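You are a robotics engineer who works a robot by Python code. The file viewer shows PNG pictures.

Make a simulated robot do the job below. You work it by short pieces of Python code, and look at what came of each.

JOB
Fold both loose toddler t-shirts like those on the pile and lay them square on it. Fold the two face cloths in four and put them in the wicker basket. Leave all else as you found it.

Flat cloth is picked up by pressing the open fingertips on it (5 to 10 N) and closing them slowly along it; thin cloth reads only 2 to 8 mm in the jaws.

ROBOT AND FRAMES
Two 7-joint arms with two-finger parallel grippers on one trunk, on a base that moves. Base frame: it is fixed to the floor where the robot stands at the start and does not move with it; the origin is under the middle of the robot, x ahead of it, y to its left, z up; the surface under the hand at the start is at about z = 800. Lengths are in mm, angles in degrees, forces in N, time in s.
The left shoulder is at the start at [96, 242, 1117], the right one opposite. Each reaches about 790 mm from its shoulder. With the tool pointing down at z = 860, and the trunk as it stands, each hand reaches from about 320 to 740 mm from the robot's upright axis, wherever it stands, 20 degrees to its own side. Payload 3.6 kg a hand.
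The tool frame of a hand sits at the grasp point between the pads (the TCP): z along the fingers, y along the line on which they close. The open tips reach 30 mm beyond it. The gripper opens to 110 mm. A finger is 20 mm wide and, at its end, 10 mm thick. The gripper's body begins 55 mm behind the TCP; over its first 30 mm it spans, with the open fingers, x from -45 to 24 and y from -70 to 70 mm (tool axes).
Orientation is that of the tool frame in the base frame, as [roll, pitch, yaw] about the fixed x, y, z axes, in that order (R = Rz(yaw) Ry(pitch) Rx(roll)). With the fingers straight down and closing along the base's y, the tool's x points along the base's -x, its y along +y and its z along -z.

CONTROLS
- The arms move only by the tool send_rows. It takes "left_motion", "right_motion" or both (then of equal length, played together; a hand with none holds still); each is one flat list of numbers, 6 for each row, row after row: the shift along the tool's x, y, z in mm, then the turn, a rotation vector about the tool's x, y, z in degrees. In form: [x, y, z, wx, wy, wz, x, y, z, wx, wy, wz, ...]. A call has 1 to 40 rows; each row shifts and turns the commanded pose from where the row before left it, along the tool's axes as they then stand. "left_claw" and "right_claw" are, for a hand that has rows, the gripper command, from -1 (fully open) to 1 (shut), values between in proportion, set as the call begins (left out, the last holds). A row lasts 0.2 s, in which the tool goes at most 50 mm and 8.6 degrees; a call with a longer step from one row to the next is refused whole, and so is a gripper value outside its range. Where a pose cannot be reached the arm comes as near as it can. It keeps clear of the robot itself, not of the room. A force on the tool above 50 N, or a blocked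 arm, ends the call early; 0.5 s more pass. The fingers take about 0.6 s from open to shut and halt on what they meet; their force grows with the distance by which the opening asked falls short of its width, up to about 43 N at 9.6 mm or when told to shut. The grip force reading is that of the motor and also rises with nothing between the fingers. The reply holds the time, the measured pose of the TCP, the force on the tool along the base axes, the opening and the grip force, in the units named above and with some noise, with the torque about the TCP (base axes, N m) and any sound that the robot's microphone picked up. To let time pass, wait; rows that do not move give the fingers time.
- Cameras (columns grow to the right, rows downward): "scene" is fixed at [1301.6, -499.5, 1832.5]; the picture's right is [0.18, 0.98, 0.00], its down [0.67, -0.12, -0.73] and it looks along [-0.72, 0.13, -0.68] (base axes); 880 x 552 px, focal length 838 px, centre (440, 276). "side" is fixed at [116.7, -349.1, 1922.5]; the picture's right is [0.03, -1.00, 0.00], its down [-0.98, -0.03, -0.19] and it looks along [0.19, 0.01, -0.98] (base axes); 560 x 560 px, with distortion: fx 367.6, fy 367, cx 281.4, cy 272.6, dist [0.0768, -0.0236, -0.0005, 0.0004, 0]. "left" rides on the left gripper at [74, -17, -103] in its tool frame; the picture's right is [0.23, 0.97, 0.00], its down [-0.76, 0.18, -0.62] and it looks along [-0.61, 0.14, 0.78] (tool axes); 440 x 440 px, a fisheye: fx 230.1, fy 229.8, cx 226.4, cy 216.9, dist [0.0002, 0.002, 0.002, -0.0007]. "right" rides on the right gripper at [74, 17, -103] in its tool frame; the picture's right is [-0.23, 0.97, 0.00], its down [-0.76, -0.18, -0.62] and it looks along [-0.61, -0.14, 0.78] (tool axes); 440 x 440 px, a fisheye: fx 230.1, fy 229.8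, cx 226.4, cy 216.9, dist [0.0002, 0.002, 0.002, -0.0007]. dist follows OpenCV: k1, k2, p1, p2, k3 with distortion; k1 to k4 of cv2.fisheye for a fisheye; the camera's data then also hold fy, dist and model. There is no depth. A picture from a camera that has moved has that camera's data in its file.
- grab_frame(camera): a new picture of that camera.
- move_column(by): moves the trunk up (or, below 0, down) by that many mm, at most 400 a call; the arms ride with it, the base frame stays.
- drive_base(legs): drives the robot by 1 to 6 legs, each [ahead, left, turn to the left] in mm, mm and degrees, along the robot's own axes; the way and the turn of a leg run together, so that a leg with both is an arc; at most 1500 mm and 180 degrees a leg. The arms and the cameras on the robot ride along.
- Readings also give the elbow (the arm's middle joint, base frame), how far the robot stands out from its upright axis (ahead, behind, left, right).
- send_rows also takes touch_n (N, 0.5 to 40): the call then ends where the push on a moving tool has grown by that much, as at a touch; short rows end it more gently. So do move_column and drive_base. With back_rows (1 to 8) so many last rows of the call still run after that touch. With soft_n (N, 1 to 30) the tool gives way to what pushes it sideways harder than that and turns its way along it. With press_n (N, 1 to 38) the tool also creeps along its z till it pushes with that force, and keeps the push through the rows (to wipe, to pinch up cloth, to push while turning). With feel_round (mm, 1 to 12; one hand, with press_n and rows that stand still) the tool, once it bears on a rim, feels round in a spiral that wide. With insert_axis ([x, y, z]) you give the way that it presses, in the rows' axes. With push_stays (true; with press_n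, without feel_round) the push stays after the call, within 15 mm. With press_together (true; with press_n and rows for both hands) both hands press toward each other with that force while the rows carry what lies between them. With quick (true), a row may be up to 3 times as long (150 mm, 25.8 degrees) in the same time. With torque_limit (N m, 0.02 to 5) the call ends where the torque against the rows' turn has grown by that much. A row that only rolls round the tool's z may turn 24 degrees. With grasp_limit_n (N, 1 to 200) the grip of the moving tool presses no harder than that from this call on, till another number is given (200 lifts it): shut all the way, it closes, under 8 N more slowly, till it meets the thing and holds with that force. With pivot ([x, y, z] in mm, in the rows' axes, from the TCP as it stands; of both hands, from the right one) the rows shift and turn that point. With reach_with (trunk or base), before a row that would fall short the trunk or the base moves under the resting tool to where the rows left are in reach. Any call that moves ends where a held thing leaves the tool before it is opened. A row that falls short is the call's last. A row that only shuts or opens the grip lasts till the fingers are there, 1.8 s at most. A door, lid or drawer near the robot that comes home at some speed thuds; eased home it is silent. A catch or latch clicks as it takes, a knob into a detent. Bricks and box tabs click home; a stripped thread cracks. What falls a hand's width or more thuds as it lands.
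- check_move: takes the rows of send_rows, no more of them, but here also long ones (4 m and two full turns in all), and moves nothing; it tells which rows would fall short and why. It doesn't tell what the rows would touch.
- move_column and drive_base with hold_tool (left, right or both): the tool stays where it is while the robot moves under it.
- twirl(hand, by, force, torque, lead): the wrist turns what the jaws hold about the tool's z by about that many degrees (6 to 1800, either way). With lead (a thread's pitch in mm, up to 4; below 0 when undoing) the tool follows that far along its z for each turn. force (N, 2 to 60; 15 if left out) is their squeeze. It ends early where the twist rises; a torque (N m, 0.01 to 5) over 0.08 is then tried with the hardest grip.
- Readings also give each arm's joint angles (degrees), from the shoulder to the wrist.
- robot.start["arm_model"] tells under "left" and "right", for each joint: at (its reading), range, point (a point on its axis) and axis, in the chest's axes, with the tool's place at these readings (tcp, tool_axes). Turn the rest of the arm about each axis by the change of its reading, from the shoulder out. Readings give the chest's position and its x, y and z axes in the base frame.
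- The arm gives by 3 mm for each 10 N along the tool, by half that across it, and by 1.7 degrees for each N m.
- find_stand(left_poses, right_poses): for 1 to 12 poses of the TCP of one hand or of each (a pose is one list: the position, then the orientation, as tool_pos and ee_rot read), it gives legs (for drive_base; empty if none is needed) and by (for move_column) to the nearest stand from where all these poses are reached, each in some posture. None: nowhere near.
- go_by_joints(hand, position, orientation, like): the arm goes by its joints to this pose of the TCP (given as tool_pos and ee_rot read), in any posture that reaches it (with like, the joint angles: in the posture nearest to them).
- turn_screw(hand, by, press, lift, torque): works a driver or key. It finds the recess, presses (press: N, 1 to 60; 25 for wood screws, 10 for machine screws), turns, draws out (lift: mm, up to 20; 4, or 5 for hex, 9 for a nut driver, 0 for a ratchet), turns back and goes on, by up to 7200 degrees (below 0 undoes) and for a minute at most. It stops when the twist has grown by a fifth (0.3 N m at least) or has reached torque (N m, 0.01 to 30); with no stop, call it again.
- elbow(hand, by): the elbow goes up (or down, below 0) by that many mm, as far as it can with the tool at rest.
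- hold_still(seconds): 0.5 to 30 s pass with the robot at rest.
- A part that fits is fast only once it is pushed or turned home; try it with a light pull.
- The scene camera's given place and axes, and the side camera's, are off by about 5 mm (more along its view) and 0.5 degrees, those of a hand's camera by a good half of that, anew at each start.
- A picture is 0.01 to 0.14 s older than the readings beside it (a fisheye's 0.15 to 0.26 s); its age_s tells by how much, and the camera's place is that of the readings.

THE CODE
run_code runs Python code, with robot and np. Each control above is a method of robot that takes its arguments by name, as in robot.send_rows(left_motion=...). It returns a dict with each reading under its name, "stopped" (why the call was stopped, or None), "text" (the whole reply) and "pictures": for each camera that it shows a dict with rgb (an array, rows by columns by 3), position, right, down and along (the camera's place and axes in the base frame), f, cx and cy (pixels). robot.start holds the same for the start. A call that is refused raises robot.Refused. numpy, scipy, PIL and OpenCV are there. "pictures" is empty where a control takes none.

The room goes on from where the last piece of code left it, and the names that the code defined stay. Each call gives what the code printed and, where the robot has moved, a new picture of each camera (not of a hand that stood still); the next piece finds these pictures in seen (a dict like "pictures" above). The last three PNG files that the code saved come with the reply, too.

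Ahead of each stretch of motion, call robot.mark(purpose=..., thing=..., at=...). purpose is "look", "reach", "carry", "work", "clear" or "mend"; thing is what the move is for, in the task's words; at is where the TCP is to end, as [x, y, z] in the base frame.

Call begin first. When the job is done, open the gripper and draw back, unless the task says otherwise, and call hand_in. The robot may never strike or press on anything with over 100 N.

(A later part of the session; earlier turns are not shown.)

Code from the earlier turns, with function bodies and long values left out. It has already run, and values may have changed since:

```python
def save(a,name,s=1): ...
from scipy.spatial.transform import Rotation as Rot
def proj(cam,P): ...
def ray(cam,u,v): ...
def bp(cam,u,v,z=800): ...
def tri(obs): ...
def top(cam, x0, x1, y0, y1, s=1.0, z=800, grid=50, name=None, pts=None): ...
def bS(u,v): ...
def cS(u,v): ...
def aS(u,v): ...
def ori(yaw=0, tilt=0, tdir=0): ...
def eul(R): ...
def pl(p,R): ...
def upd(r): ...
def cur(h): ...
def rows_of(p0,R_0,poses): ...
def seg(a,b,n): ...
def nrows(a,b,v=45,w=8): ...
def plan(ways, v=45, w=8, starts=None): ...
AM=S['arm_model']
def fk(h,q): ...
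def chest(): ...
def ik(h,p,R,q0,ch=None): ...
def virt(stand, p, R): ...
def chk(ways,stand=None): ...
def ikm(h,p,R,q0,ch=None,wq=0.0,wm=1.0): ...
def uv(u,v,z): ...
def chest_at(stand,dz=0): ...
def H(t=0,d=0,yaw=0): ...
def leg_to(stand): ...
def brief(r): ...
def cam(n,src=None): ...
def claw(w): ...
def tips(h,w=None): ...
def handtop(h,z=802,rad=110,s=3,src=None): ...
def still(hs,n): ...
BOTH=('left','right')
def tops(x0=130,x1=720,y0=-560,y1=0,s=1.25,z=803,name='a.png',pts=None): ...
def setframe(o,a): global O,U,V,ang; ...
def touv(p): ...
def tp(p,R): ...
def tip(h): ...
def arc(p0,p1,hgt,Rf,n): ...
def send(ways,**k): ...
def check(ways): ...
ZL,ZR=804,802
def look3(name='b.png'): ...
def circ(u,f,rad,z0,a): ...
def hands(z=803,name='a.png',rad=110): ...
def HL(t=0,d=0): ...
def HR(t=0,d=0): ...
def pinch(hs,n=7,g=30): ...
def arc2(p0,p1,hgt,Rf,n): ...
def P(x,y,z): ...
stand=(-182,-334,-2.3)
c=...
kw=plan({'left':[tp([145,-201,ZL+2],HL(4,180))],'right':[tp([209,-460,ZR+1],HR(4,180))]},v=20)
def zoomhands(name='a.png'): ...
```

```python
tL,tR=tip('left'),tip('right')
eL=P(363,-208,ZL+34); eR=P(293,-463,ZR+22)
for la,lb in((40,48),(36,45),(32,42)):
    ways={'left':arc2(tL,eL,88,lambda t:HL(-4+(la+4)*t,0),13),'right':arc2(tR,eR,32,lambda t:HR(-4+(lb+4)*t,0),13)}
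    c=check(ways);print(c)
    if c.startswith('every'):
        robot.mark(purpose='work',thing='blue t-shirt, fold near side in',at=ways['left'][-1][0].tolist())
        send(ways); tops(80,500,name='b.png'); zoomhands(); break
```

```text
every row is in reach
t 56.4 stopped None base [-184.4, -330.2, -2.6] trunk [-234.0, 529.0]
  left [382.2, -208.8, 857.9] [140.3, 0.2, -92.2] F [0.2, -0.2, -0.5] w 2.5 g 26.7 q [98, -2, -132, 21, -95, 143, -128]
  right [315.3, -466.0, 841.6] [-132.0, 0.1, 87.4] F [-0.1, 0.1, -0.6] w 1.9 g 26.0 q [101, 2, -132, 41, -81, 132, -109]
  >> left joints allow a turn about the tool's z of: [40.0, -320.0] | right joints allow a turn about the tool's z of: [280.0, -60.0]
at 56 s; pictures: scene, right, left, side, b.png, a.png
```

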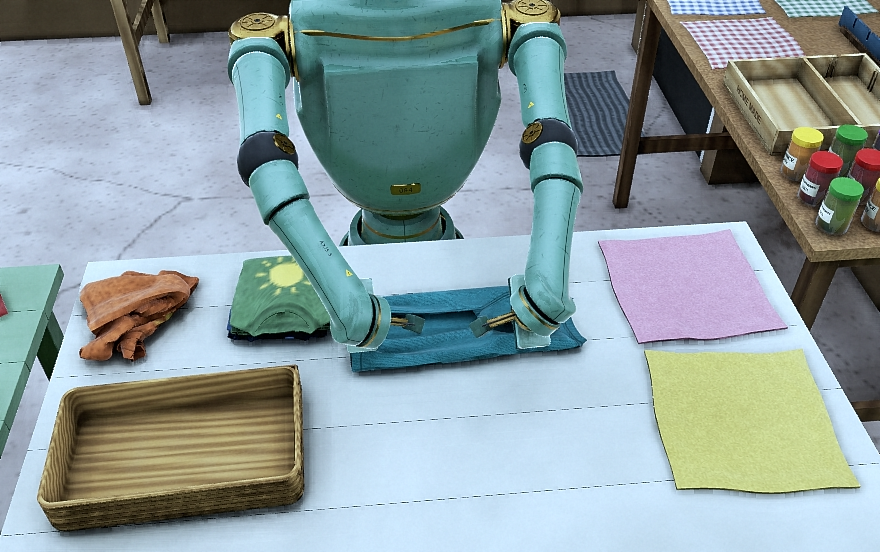

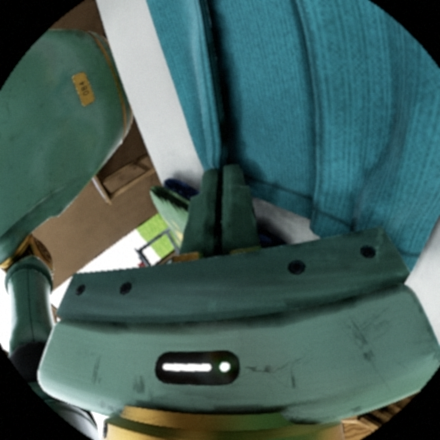

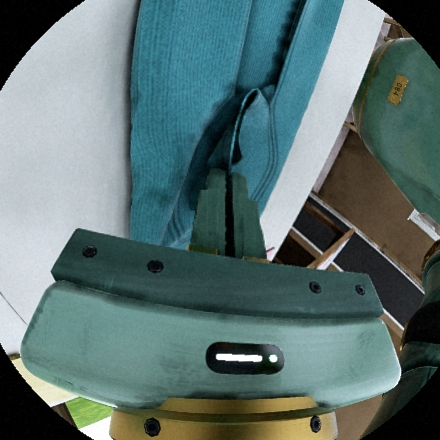

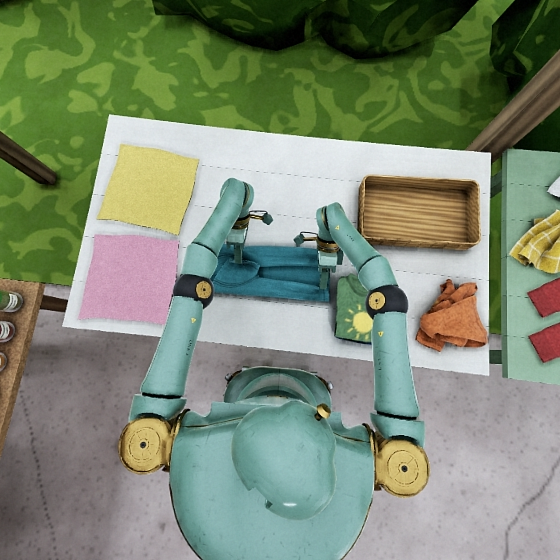

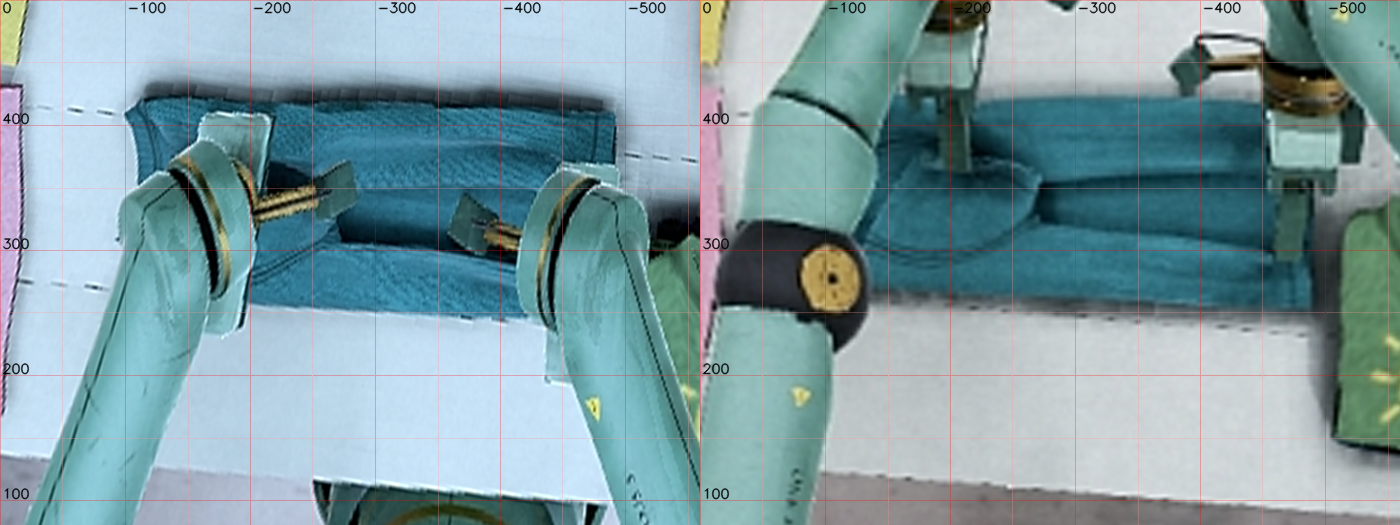

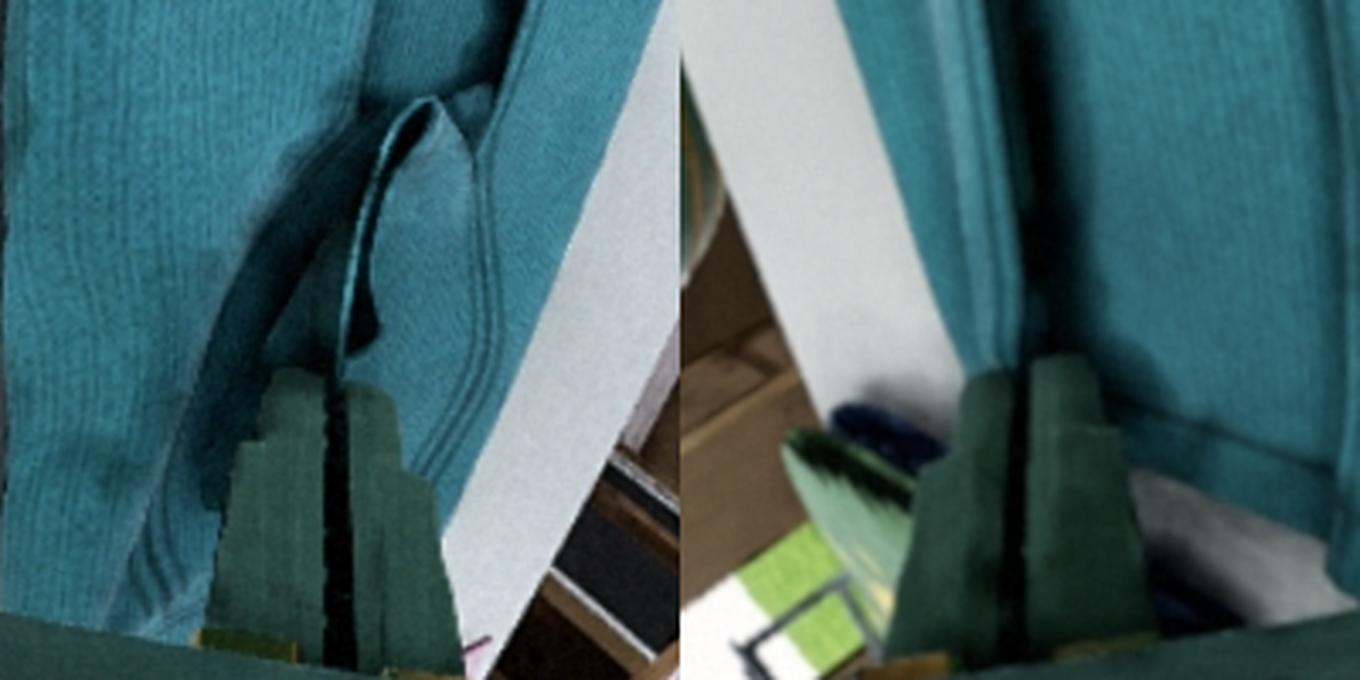

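```python
tL,tR=tip('left'),tip('right')
robot.mark(purpose='clear',thing='blue t-shirt',at=(tL+[40,0,70]).tolist())
wl=[tp(tL+[1,0,1],HL(39,0)),tp(tL+[4,0,1],HL(37,0)),tp(tL+[10,0,1],HL(34,0)),tp(tL+[22,0,4],HL(28,0)),tp(tL+[36,0,16],HL(20,0)),tp(tL+[42,0,36],HL(12,0))]
wr=[tp(tR+[1,0,2],HR(47,0)),tp(tR+[4,0,4],HR(45,0)),tp(tR+[10,0,5],HR(42,0)),tp(tR+[22,0,8],HR(36,0)),tp(tR+[36,0,22],HR(28,0)),tp(tR+[42,0,44],HR(20,0))]
ways={'left':wl,'right':wr}; print(check(ways))
send(ways,left_claw=claw(22),right_claw=claw(22)); tops(80,500); look3()
```

```text
every row is in reach
t 58.1 stopped None base [-184.4, -330.2, -2.6] trunk [-234.0, 529.0]
  left [412.4, -208.1, 899.8] [167.8, 0.0, -92.5] F [0.0, 0.3, -0.3] w 22.6 g 0.1 q [110, 19, -111, 64, -99, 103, -82]
  right [345.2, -465.8, 893.6] [-159.8, -0.4, 88.0] F [0.0, -0.2, -0.8] w 22.0 g 0.1 q [112, 16, -117, 72, -88, 102, -75]
  >> left joints allow a turn about the tool's z of: [90.0, -260.0] | right joints allow a turn about the tool's z of: [250.0, -90.0]
at 58 s; pictures: scene, right, left, side, a.png, b.png
```

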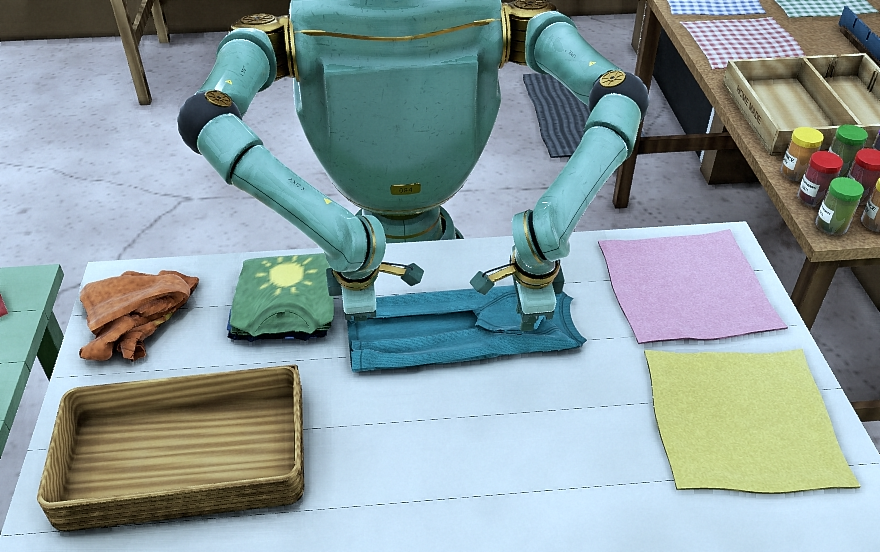

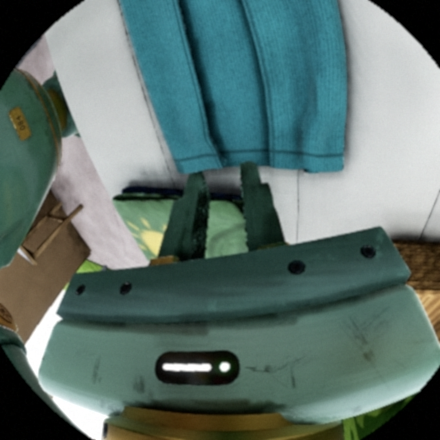

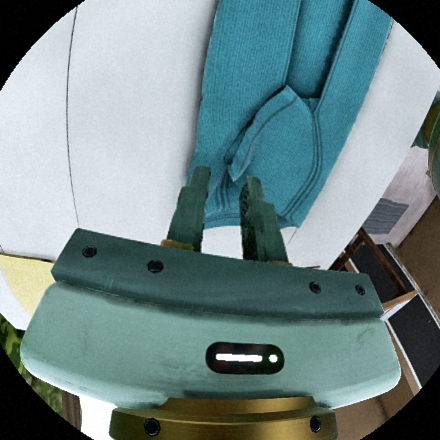

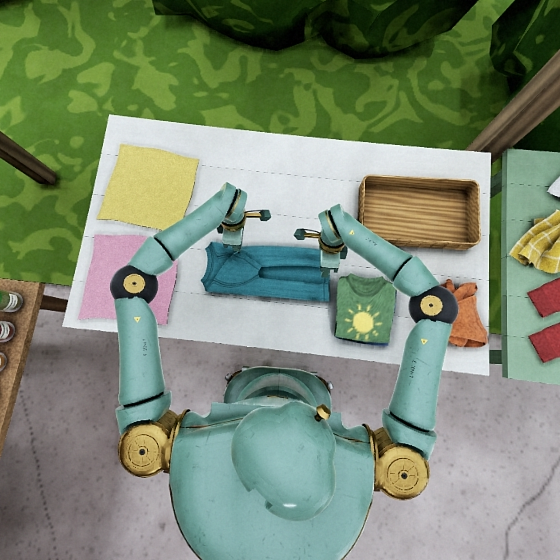

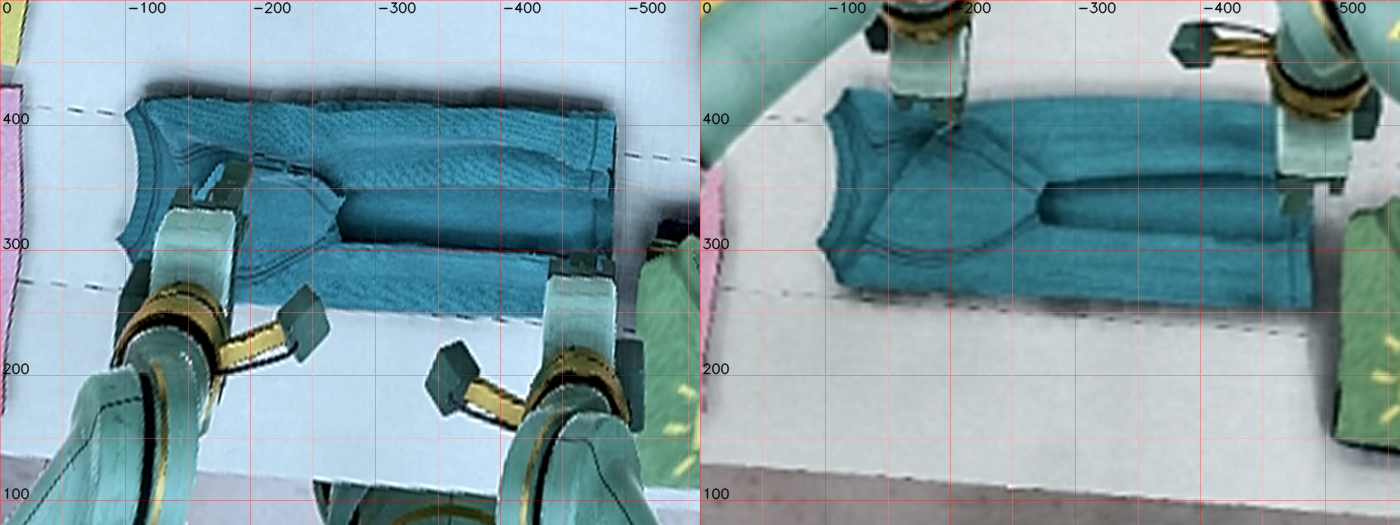

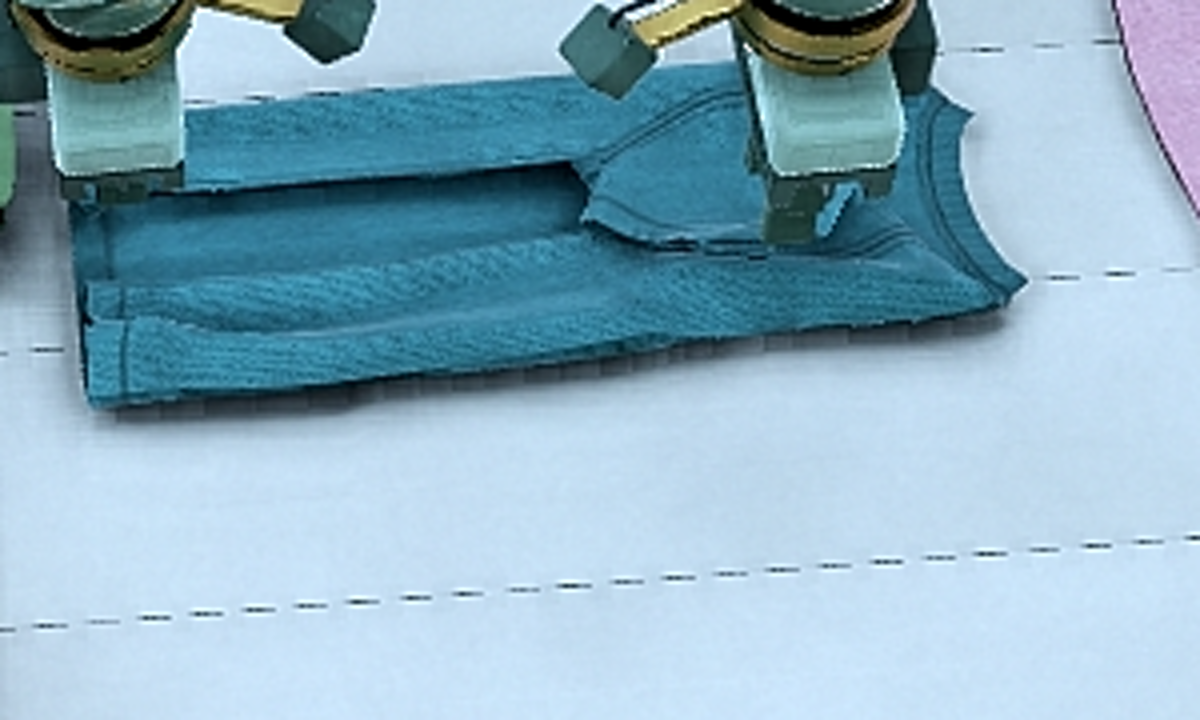

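```python
def lean(t,az):
    return Rot.from_rotvec(np.array([-np.sin(np.radians(az)),np.cos(np.radians(az)),0])*np.radians(t))
def G(yaw,side=0,sideaz=0,t=0,az=0): return lean(t,az)*lean(side,sideaz)*ori(yaw)
a0=-2.5
def GL(t,rot=0): return G(180+a0+rot,9,a0+rot,t,a0+rot-90)
def GR(t,rot=0): return G(180+a0+rot,9,a0+rot+180,t,a0+rot-90)
qL=np.array([105,29,-111,99,-115,83,45.])
def feas(stand,sq,h,verbose=False):
    ch=chest_at(stand); q=qL.copy(); worst=0; mm=1e9; rg=np.array(AM[h]['range'])
    for p,R in sq:
        q,e,el=ikm(h,p,R,q,ch); worst=max(worst,e); m=np.minimum(q-rg[:,0],rg[:,1]-q).min(); mm=min(mm,m)
        if verbose: print(h,np.round(p),q.round(),round(e,1))
    return round(worst,1),round(mm)
A_L=[tp([412,-112,804],GL(-5)),tp([412,-130,940],GL(8))]; A_R=[tp([287,-108,802],GR(-5)),tp([287,-126,940],GR(8))]
B_L=[tp([405,-330,960],GL(18)),tp([400,-440,835],GL(38)),tp([400,-445,804],GL(-5)),tp([380,-445,1040],GL(0,30)),tp([160,-510,1030],GL(0,86)),tp([335,-520,860],GL(38,86))]
B_R=[tp([280,-325,960],GR(18)),tp([275,-435,835],GR(38)),tp([275,-440,802],GR(-5)),tp([270,-510,1040],GR(0,30)),tp([150,-640,1030],GR(0,86)),tp([320,-650,860],GR(38,86))]
for st in [(-184,-330,-2.6),(-160,-230,-2.6),(-140,-170,-2.6),(-140,-170,-15),(-120,-120,-15),(-140,-250,10)]:
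    print('A',st,feas(st,A_L,'left'),feas(st,A_R,'right'))
for st in [(-160,-480,-2.6),(-160,-540,-2.6),(-190,-560,-2.6),(-160,-420,-15),(-170,-470,-15),(-140,-400,-25)]:
    print('B',st,feas(st,B_L,'left'),feas(st,B_R,'right'))
```

```text
A (-184, -330, -2.6) (np.float64(0.0), 37) (np.float64(60.0), 1)
A (-160, -230, -2.6) (np.float64(0.0), 39) (np.float64(0.0), 5)
A (-140, -170, -2.6) (np.float64(0.0), 32) (np.float64(0.0), 15)
A (-140, -170, -15) (np.float64(0.0), 40) (np.float64(0.0), 1)
A (-120, -120, -15) (np.float64(0.0), 41) (np.float64(0.0), 10)
A (-140, -250, 10) (np.float64(0.0), 22) (np.float64(0.0), 17)
B (-160, -480, -2.6) (np.float64(0.0), 5) (np.float64(0.0), 4)
B (-160, -540, -2.6) (np.float64(0.0), 13) (np.float64(0.0), 5)
B (-190, -560, -2.6) (np.float64(0.0), 16) (np.float64(2.9), 1)
B (-160, -420, -15) (np.float64(0.0), 3) (np.float64(0.0), 12)
B (-170, -470, -15) (np.float64(0.0), 5) (np.float64(0.0), 2)
B (-140, -400, -25) (np.float64(0.0), 1) (np.float64(5.3), 4)
at 58 s; pictures: none, as the robot has not moved
```

```python
def chk2(ways,stand,pre=None):
    w={h:(pre[h] if pre else [])+[virt(stand,*x) for x in ws] for h,ws in ways.items()}
    return robot.check_move(**{h+'_motion':rows_of(*cur(h),ws) for h,ws in w.items()})['text']
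SA=(-150,-175,-2.6); SB=(-163,-460,-2.6)
wA={'left':[tp([420,-100,870],ori(135)),tp([414,-108,830],GL(-4)),tp([414,-108,804],GL(-4)),tp([416,-65,835],GL(0)),tp([414,-105,945],GL(10))],
    'right':[tp([290,-230,870],ori(-135)),tp([287,-106,830],GR(-4)),tp([287,-106,802],GR(-4)),tp([289,-63,833],GR(0)),tp([287,-103,943],GR(10))]}
print(chk2(wA,SA))
wB={'left':[tp([420,-300,900],ori(135)),tp([402,-390,945],GL(10)),tp([400,-432,840],GL(38)),tp([400,-440,804],GL(-4))],
    'right':[tp([290,-520,900],ori(-135)),tp([275,-388,943],GR(10)),tp([273,-430,838],GR(38)),tp([273,-438,802],GR(-4))]}
print(chk2(wB,SB))
```

```text
every row is in reach
every row is in reach
at 58 s; pictures: scene, side
```

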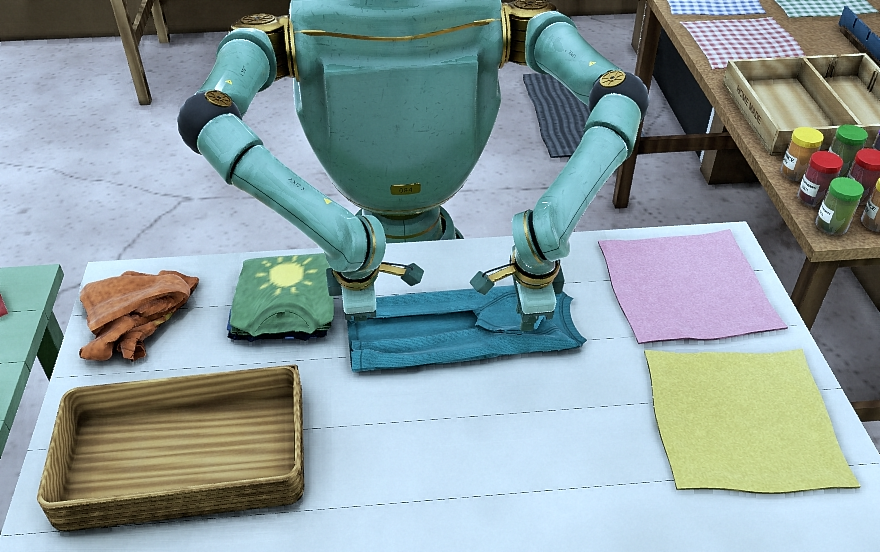

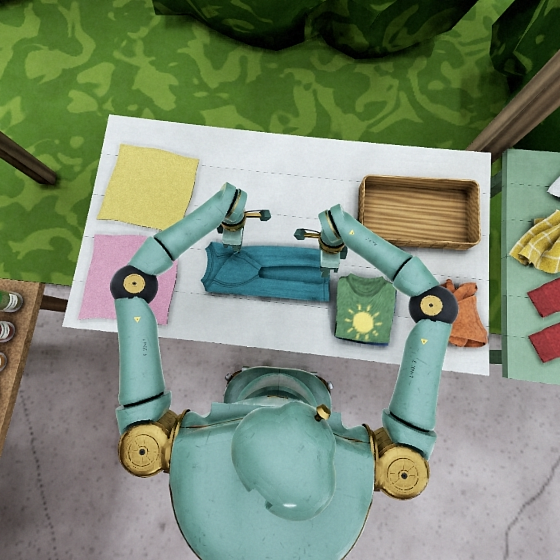

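```python
robot.mark(purpose='reach',thing='blue t-shirt, shoulders',at=[416,-114,840])
upd(robot.drive_base(legs=[leg_to(SA)]))
kw=plan({'left':[tp([422,-85,862],G(140,4,0)),tp([415,-114,ZL+22],GL(-4))],'right':[tp([300,-210,862],G(-138,4,180)),tp([285,-112,ZR+22],GR(-4))]},w=8.5)
c=robot.check_move(**kw)['text'];print(c)
if c.startswith('every'):
    brief(robot.send_rows(**kw,left_claw=claw(36),right_claw=claw(36))); hands(806,rad=80)
```

```text
every row is in reach
t 63.0 stopped None base [-146.7, -174.1, -2.8] trunk [-234.0, 529.0]
  left [419.4, -112.2, 855.2] [176.1, 8.9, -3.1] F [-0.1, 0.3, -0.3] w 35.6 g 0.1 q [101, 18, -102, 72, -106, 96, 22]
  right [280.8, -109.7, 853.1] [175.9, -8.8, -2.2] F [0.3, 0.4, 0.2] w 36.0 g 0.1 q [108, -7, -109, 92, -120, 90, 73]
  >> left joints allow a turn about the tool's z of: [190.0, -170.0] | right joints allow a turn about the tool's z of: [120.0, -250.0]
at 63 s; pictures: scene, right, left, side, a.png
```

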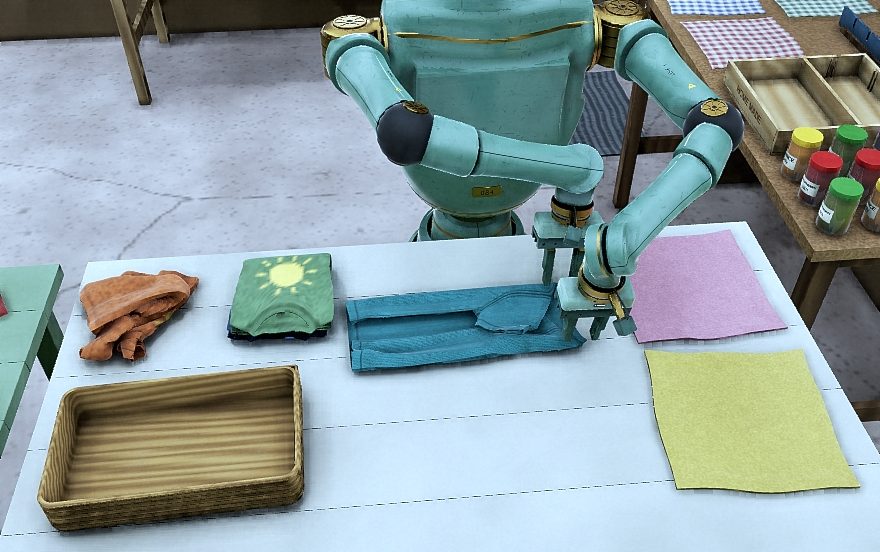

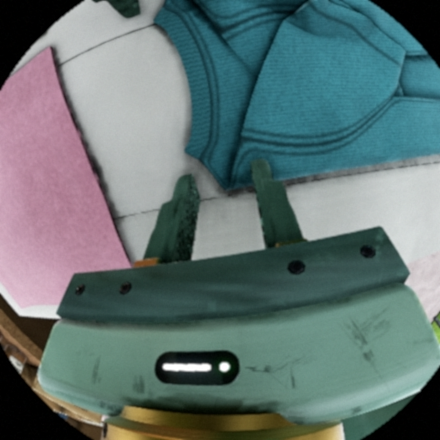

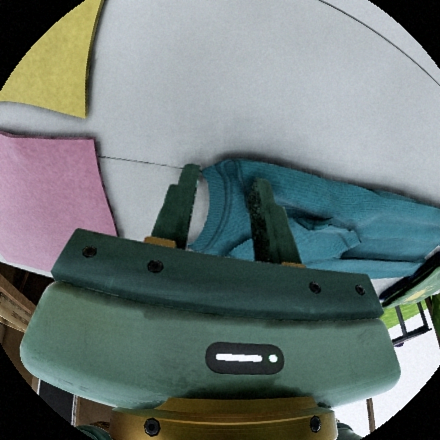

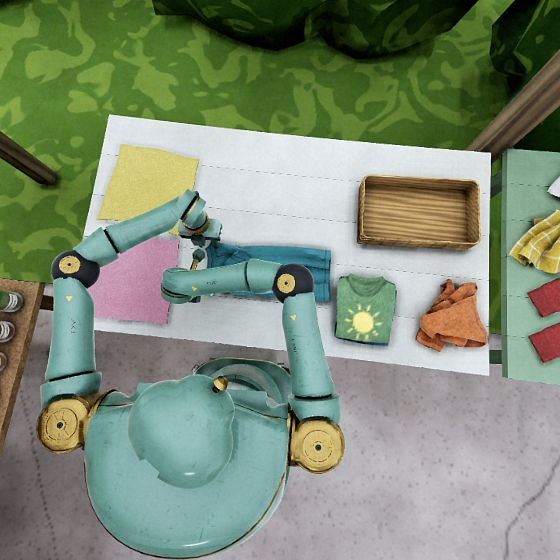

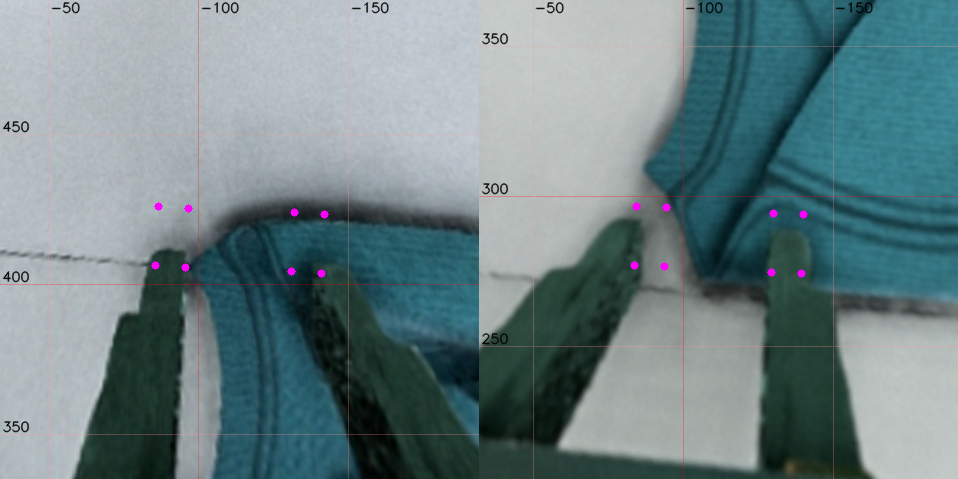

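```python
kw=plan({'left':[tp([411,-110,ZL+4],GL(-4))],'right':[tp([285,-108,ZR+5],GR(-4))]},v=12)
upd(robot.send_rows(**kw,left_claw=claw(33),right_claw=claw(33))); pinch(BOTH); zoomhands(); tops(80,500,name='b.png')
```

```text
t 64.5 stopped None base [-146.7, -174.1, -2.8] trunk [-234.0, 529.0]
  left [416.0, -108.0, 836.7] [175.4, 8.9, -3.1] F [0.9, -0.2, 5.1] w 32.5 g 0.3 q [99, 19, -102, 72, -107, 93, 23]
  right [280.7, -105.4, 834.5] [175.8, -9.3, -1.6] F [-0.1, 0.9, 3.1] w 32.9 g 0.2 q [106, -9, -110, 90, -122, 89, 74]
  >> left joints allow a turn about the tool's z of: [190.0, -170.0] | right joints allow a turn about the tool's z of: [120.0, -250.0]
t 70.5 stopped None base [-146.7, -174.1, -2.8] trunk [-234.0, 529.0]
  left [415.2, -109.0, 837.6] [175.4, 9.2, -3.1] F [-0.7, -1.2, 7.8] w 0.0 g 7.9 q [99, 19, -102, 72, -107, 94, 23]
  right [280.3, -105.8, 834.9] [175.7, -9.4, -1.7] F [0.3, 0.3, 6.1] w 1.9 g 26.5 q [106, -9, -110, 90, -122, 89, 74]
  >> left joints allow a turn about the tool's z of: [190.0, -170.0] | right joints allow a turn about the tool's z of: [120.0, -250.0]
at 71 s; pictures: scene, right, left, side, a.png, b.png
```

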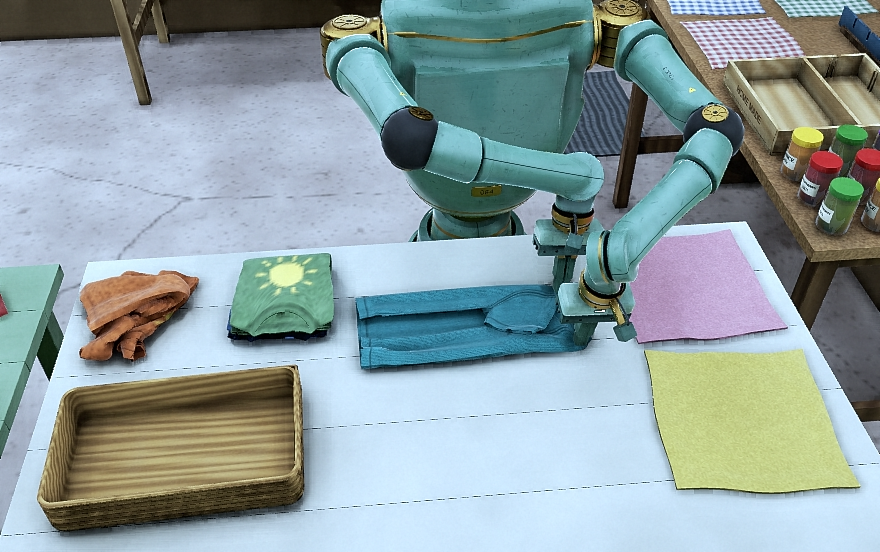

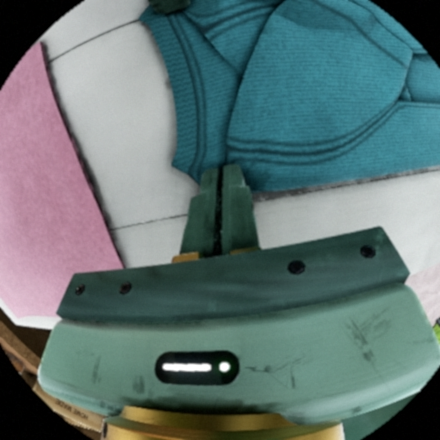

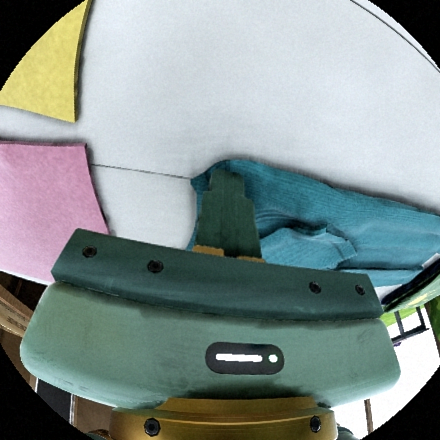

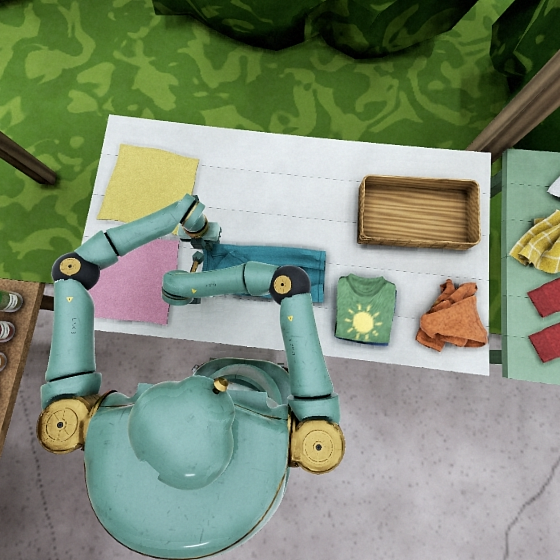

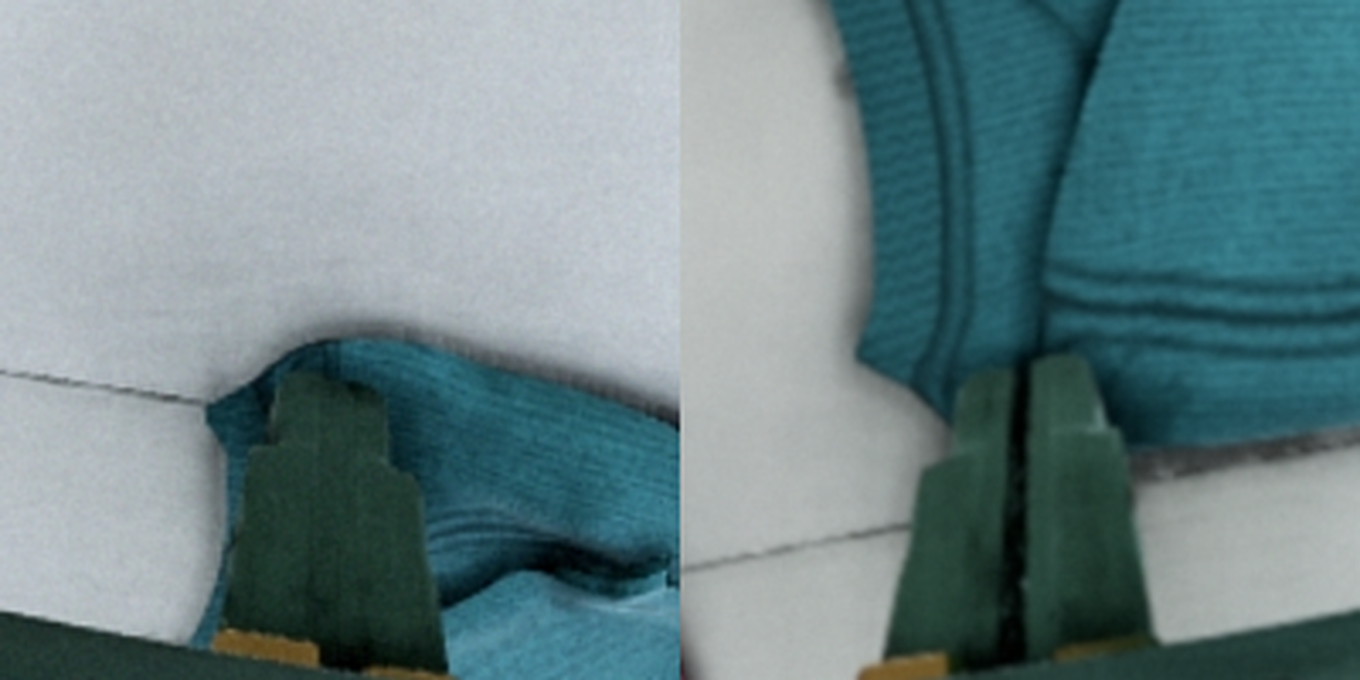

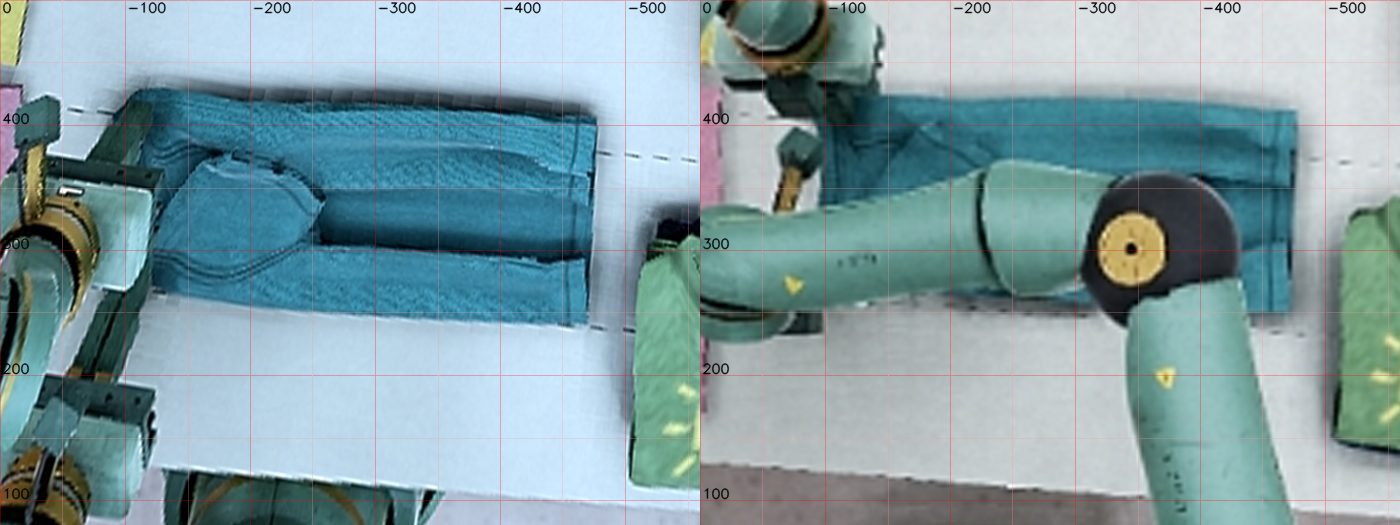

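```python
def GL(t,rot=0,side=1): return G(180+a0+rot,side,a0+rot,t,a0+rot-90)
robot.mark(purpose='mend',thing='blue t-shirt, far shoulder',at=[412,-98,836])
t=tip('left')
kw=plan({'left':[tp(t+[0,2,13],GL(-5,0,6))]}); upd(robot.send_rows(**kw))
kw=plan({'left':[tp([413,-97,ZL+17],GL(-8))]}); print(robot.check_move(**kw)['text'])
brief(robot.send_rows(**kw,left_claw=claw(36)))
save(handtop('left',806,60,5),'a.png')
```

```text
every row is in reach
t 71.9 stopped None base [-146.7, -174.1, -2.8] trunk [-234.0, 529.0]
  left [413.9, -92.3, 851.0] [172.3, 0.5, -2.8] F [0.1, -0.4, -0.2] w 36.0 g 0.0 q [100, 27, -100, 85, -112, 86, 32]
  right [280.5, -105.5, 834.9] [175.7, -9.3, -1.7] F [-0.1, -0.3, 6.8] w 1.9 g 26.2 q [106, -9, -110, 90, -122, 89, 74]
  >> left joints allow a turn about the tool's z of: [200.0, -160.0]
at 72 s; pictures: scene, left, side, a.png
```

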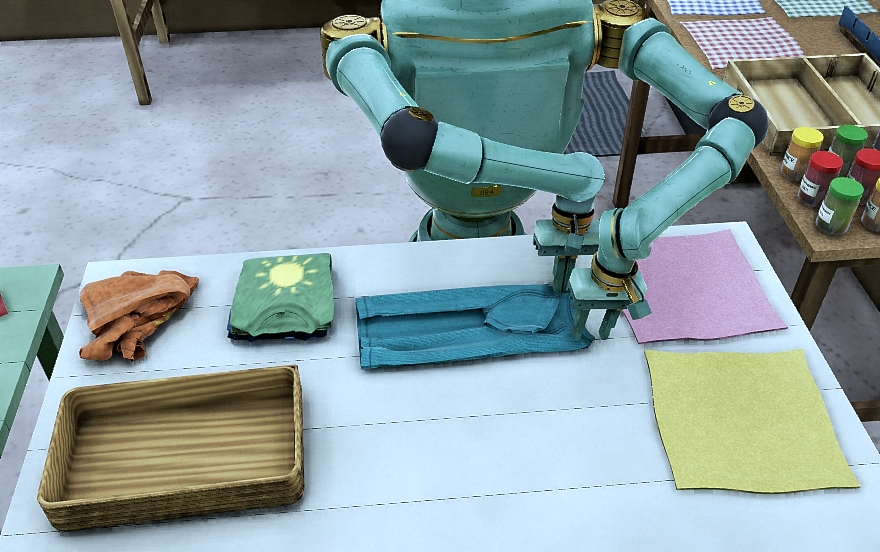

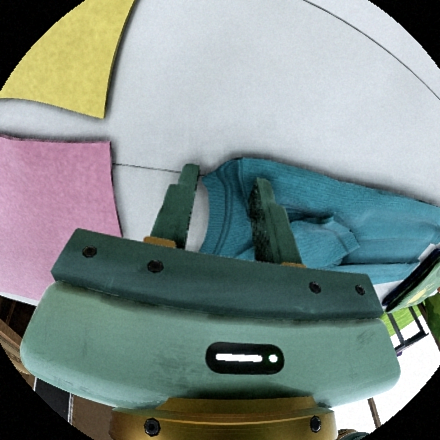

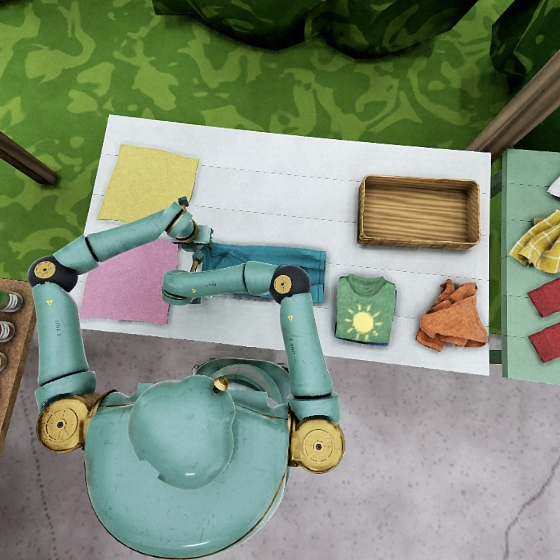

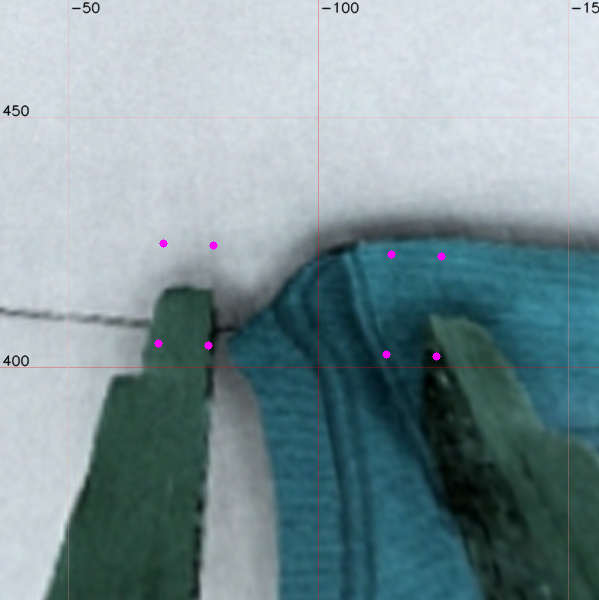

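```python
kw=plan({'left':[tp([410,-97,ZL+5],GL(-8))]},v=12)
upd(robot.send_rows(**kw)); pinch(['left']); zoomhands()
```

```text
t 73.2 stopped None base [-146.7, -174.1, -2.8] trunk [-234.0, 529.0]
  left [409.9, -93.9, 837.3] [172.0, 1.0, -2.7] F [-1.3, 0.5, 7.0] w 36.0 g 0.1 q [98, 27, -100, 85, -112, 85, 32]
  right [280.4, -105.5, 834.9] [175.7, -9.5, -1.7] F [0.4, 0.5, 6.3] w 1.9 g 26.7 q [106, -9, -110, 90, -122, 89, 74]
  >> left joints allow a turn about the tool's z of: [200.0, -160.0]
t 75.6 stopped None base [-146.7, -174.1, -2.8] trunk [-234.0, 529.0]
  left [410.1, -95.0, 837.0] [171.6, 1.1, -2.4] F [-1.3, -1.3, 7.2] w 2.5 g 26.1 q [98, 27, -100, 85, -112, 84, 33]
  right [280.4, -105.6, 834.9] [175.7, -9.4, -1.7] F [0.4, 0.7, 6.3] w 1.9 g 26.3 q [106, -9, -110, 90, -122, 89, 74]
  >> left joints allow a turn about the tool's z of: [200.0, -160.0]
at 76 s; pictures: scene, left, side, a.png
```

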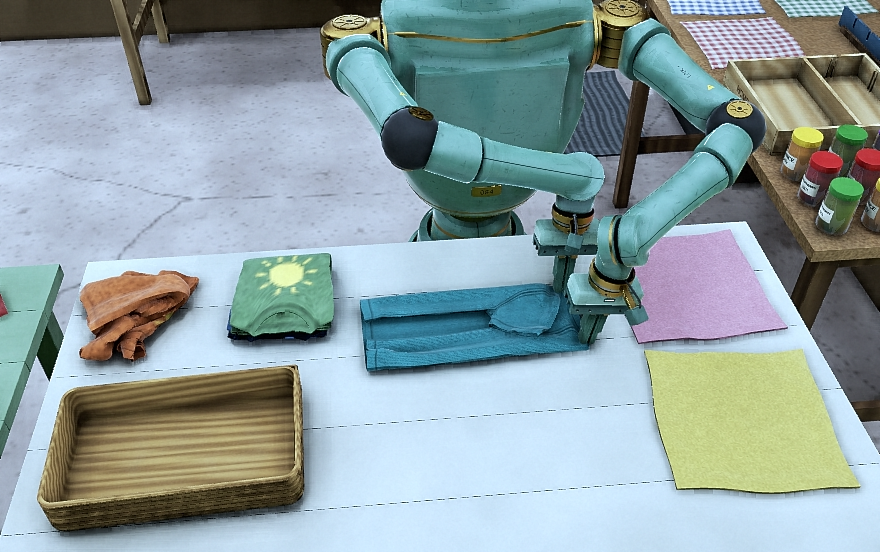

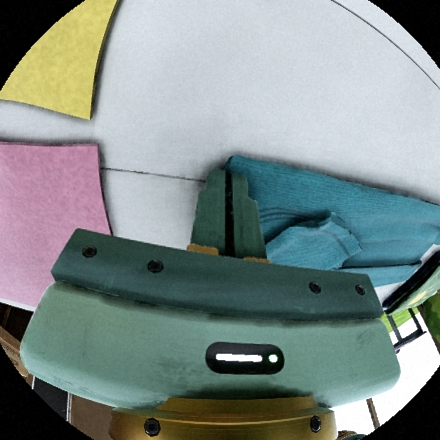

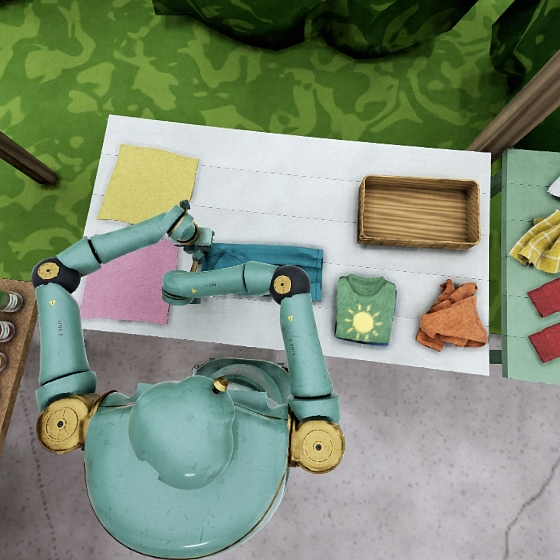

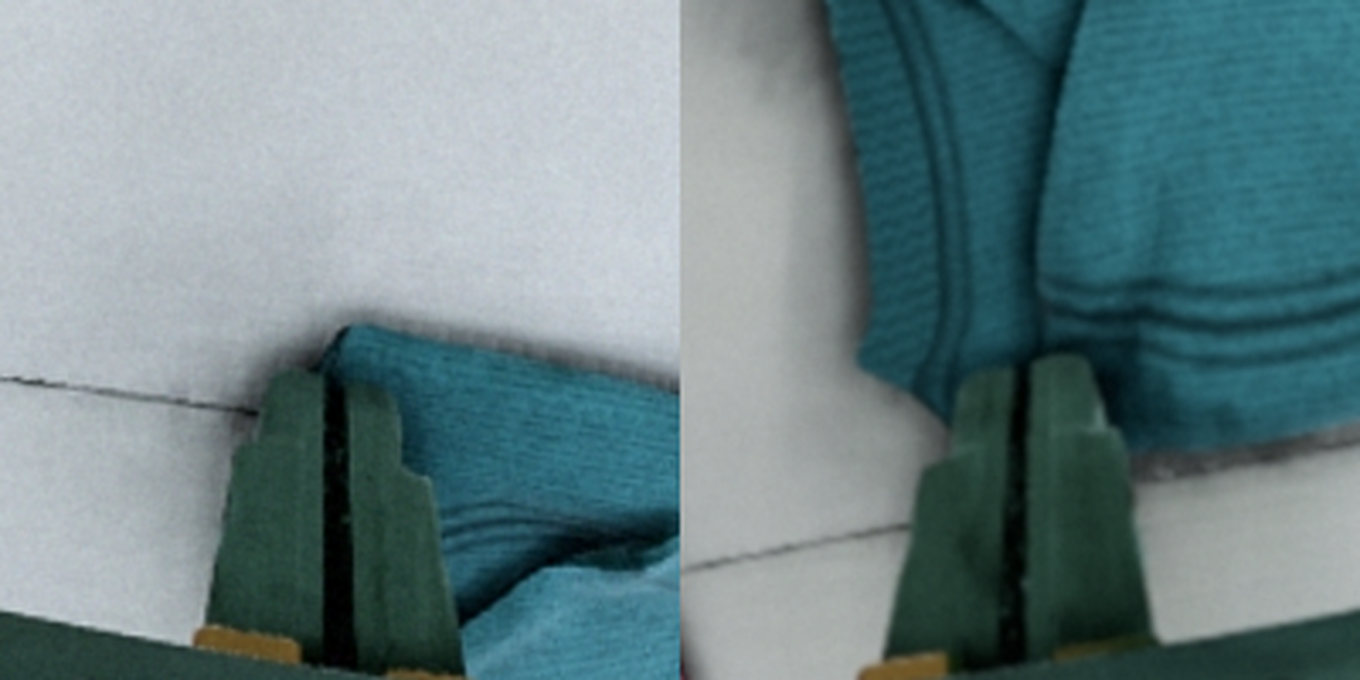

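```python
tops(80,500)
for SB in [(-158,-400,-2.8),(-158,-420,-2.8)]:
  for tl in (38,30):
    wB={'left':[tp([410,-370,955],GL(12,0,4)),tp([410,-420,845],GL(tl,0,4)),tp([410,-425,804],GL(-6,0,2))],
    'right':[tp([285,-380,953],GR(12)),tp([285,-430,843],GR(tl)),tp([285,-435,802],GR(-6))]}
    print(SB,tl,chk2(wB,SB))
```

```text
(-158, -400, -2.8) 38 left hand would fall short: row 2, 3 (row 2: joint 2 at its end (1 is at the shoulder); short by 30.0 mm and 6.0 degrees; another posture of the arm reaches the last pose; with reach_with the robot looks for a place from which the rows are in reach)
(-158, -400, -2.8) 30 left hand would fall short: row 2 (row 2: joint 2 at its end (1 is at the shoulder); short by 8.0 mm and 1.0 degrees; another posture of the arm reaches the last pose; with reach_with the robot looks for a place from which the rows are in reach)
(-158, -420, -2.8) 38 left hand would fall short: row 2 (row 2: joint 2 at its end (1 is at the shoulder); short by 14.0 mm and 3.0 degrees; another posture of the arm reaches the last pose; with reach_with the robot looks for a place from which the rows are in reach)
(-158, -420, -2.8) 30 every row is in reach
at 76 s; pictures: scene, side, a.png
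```

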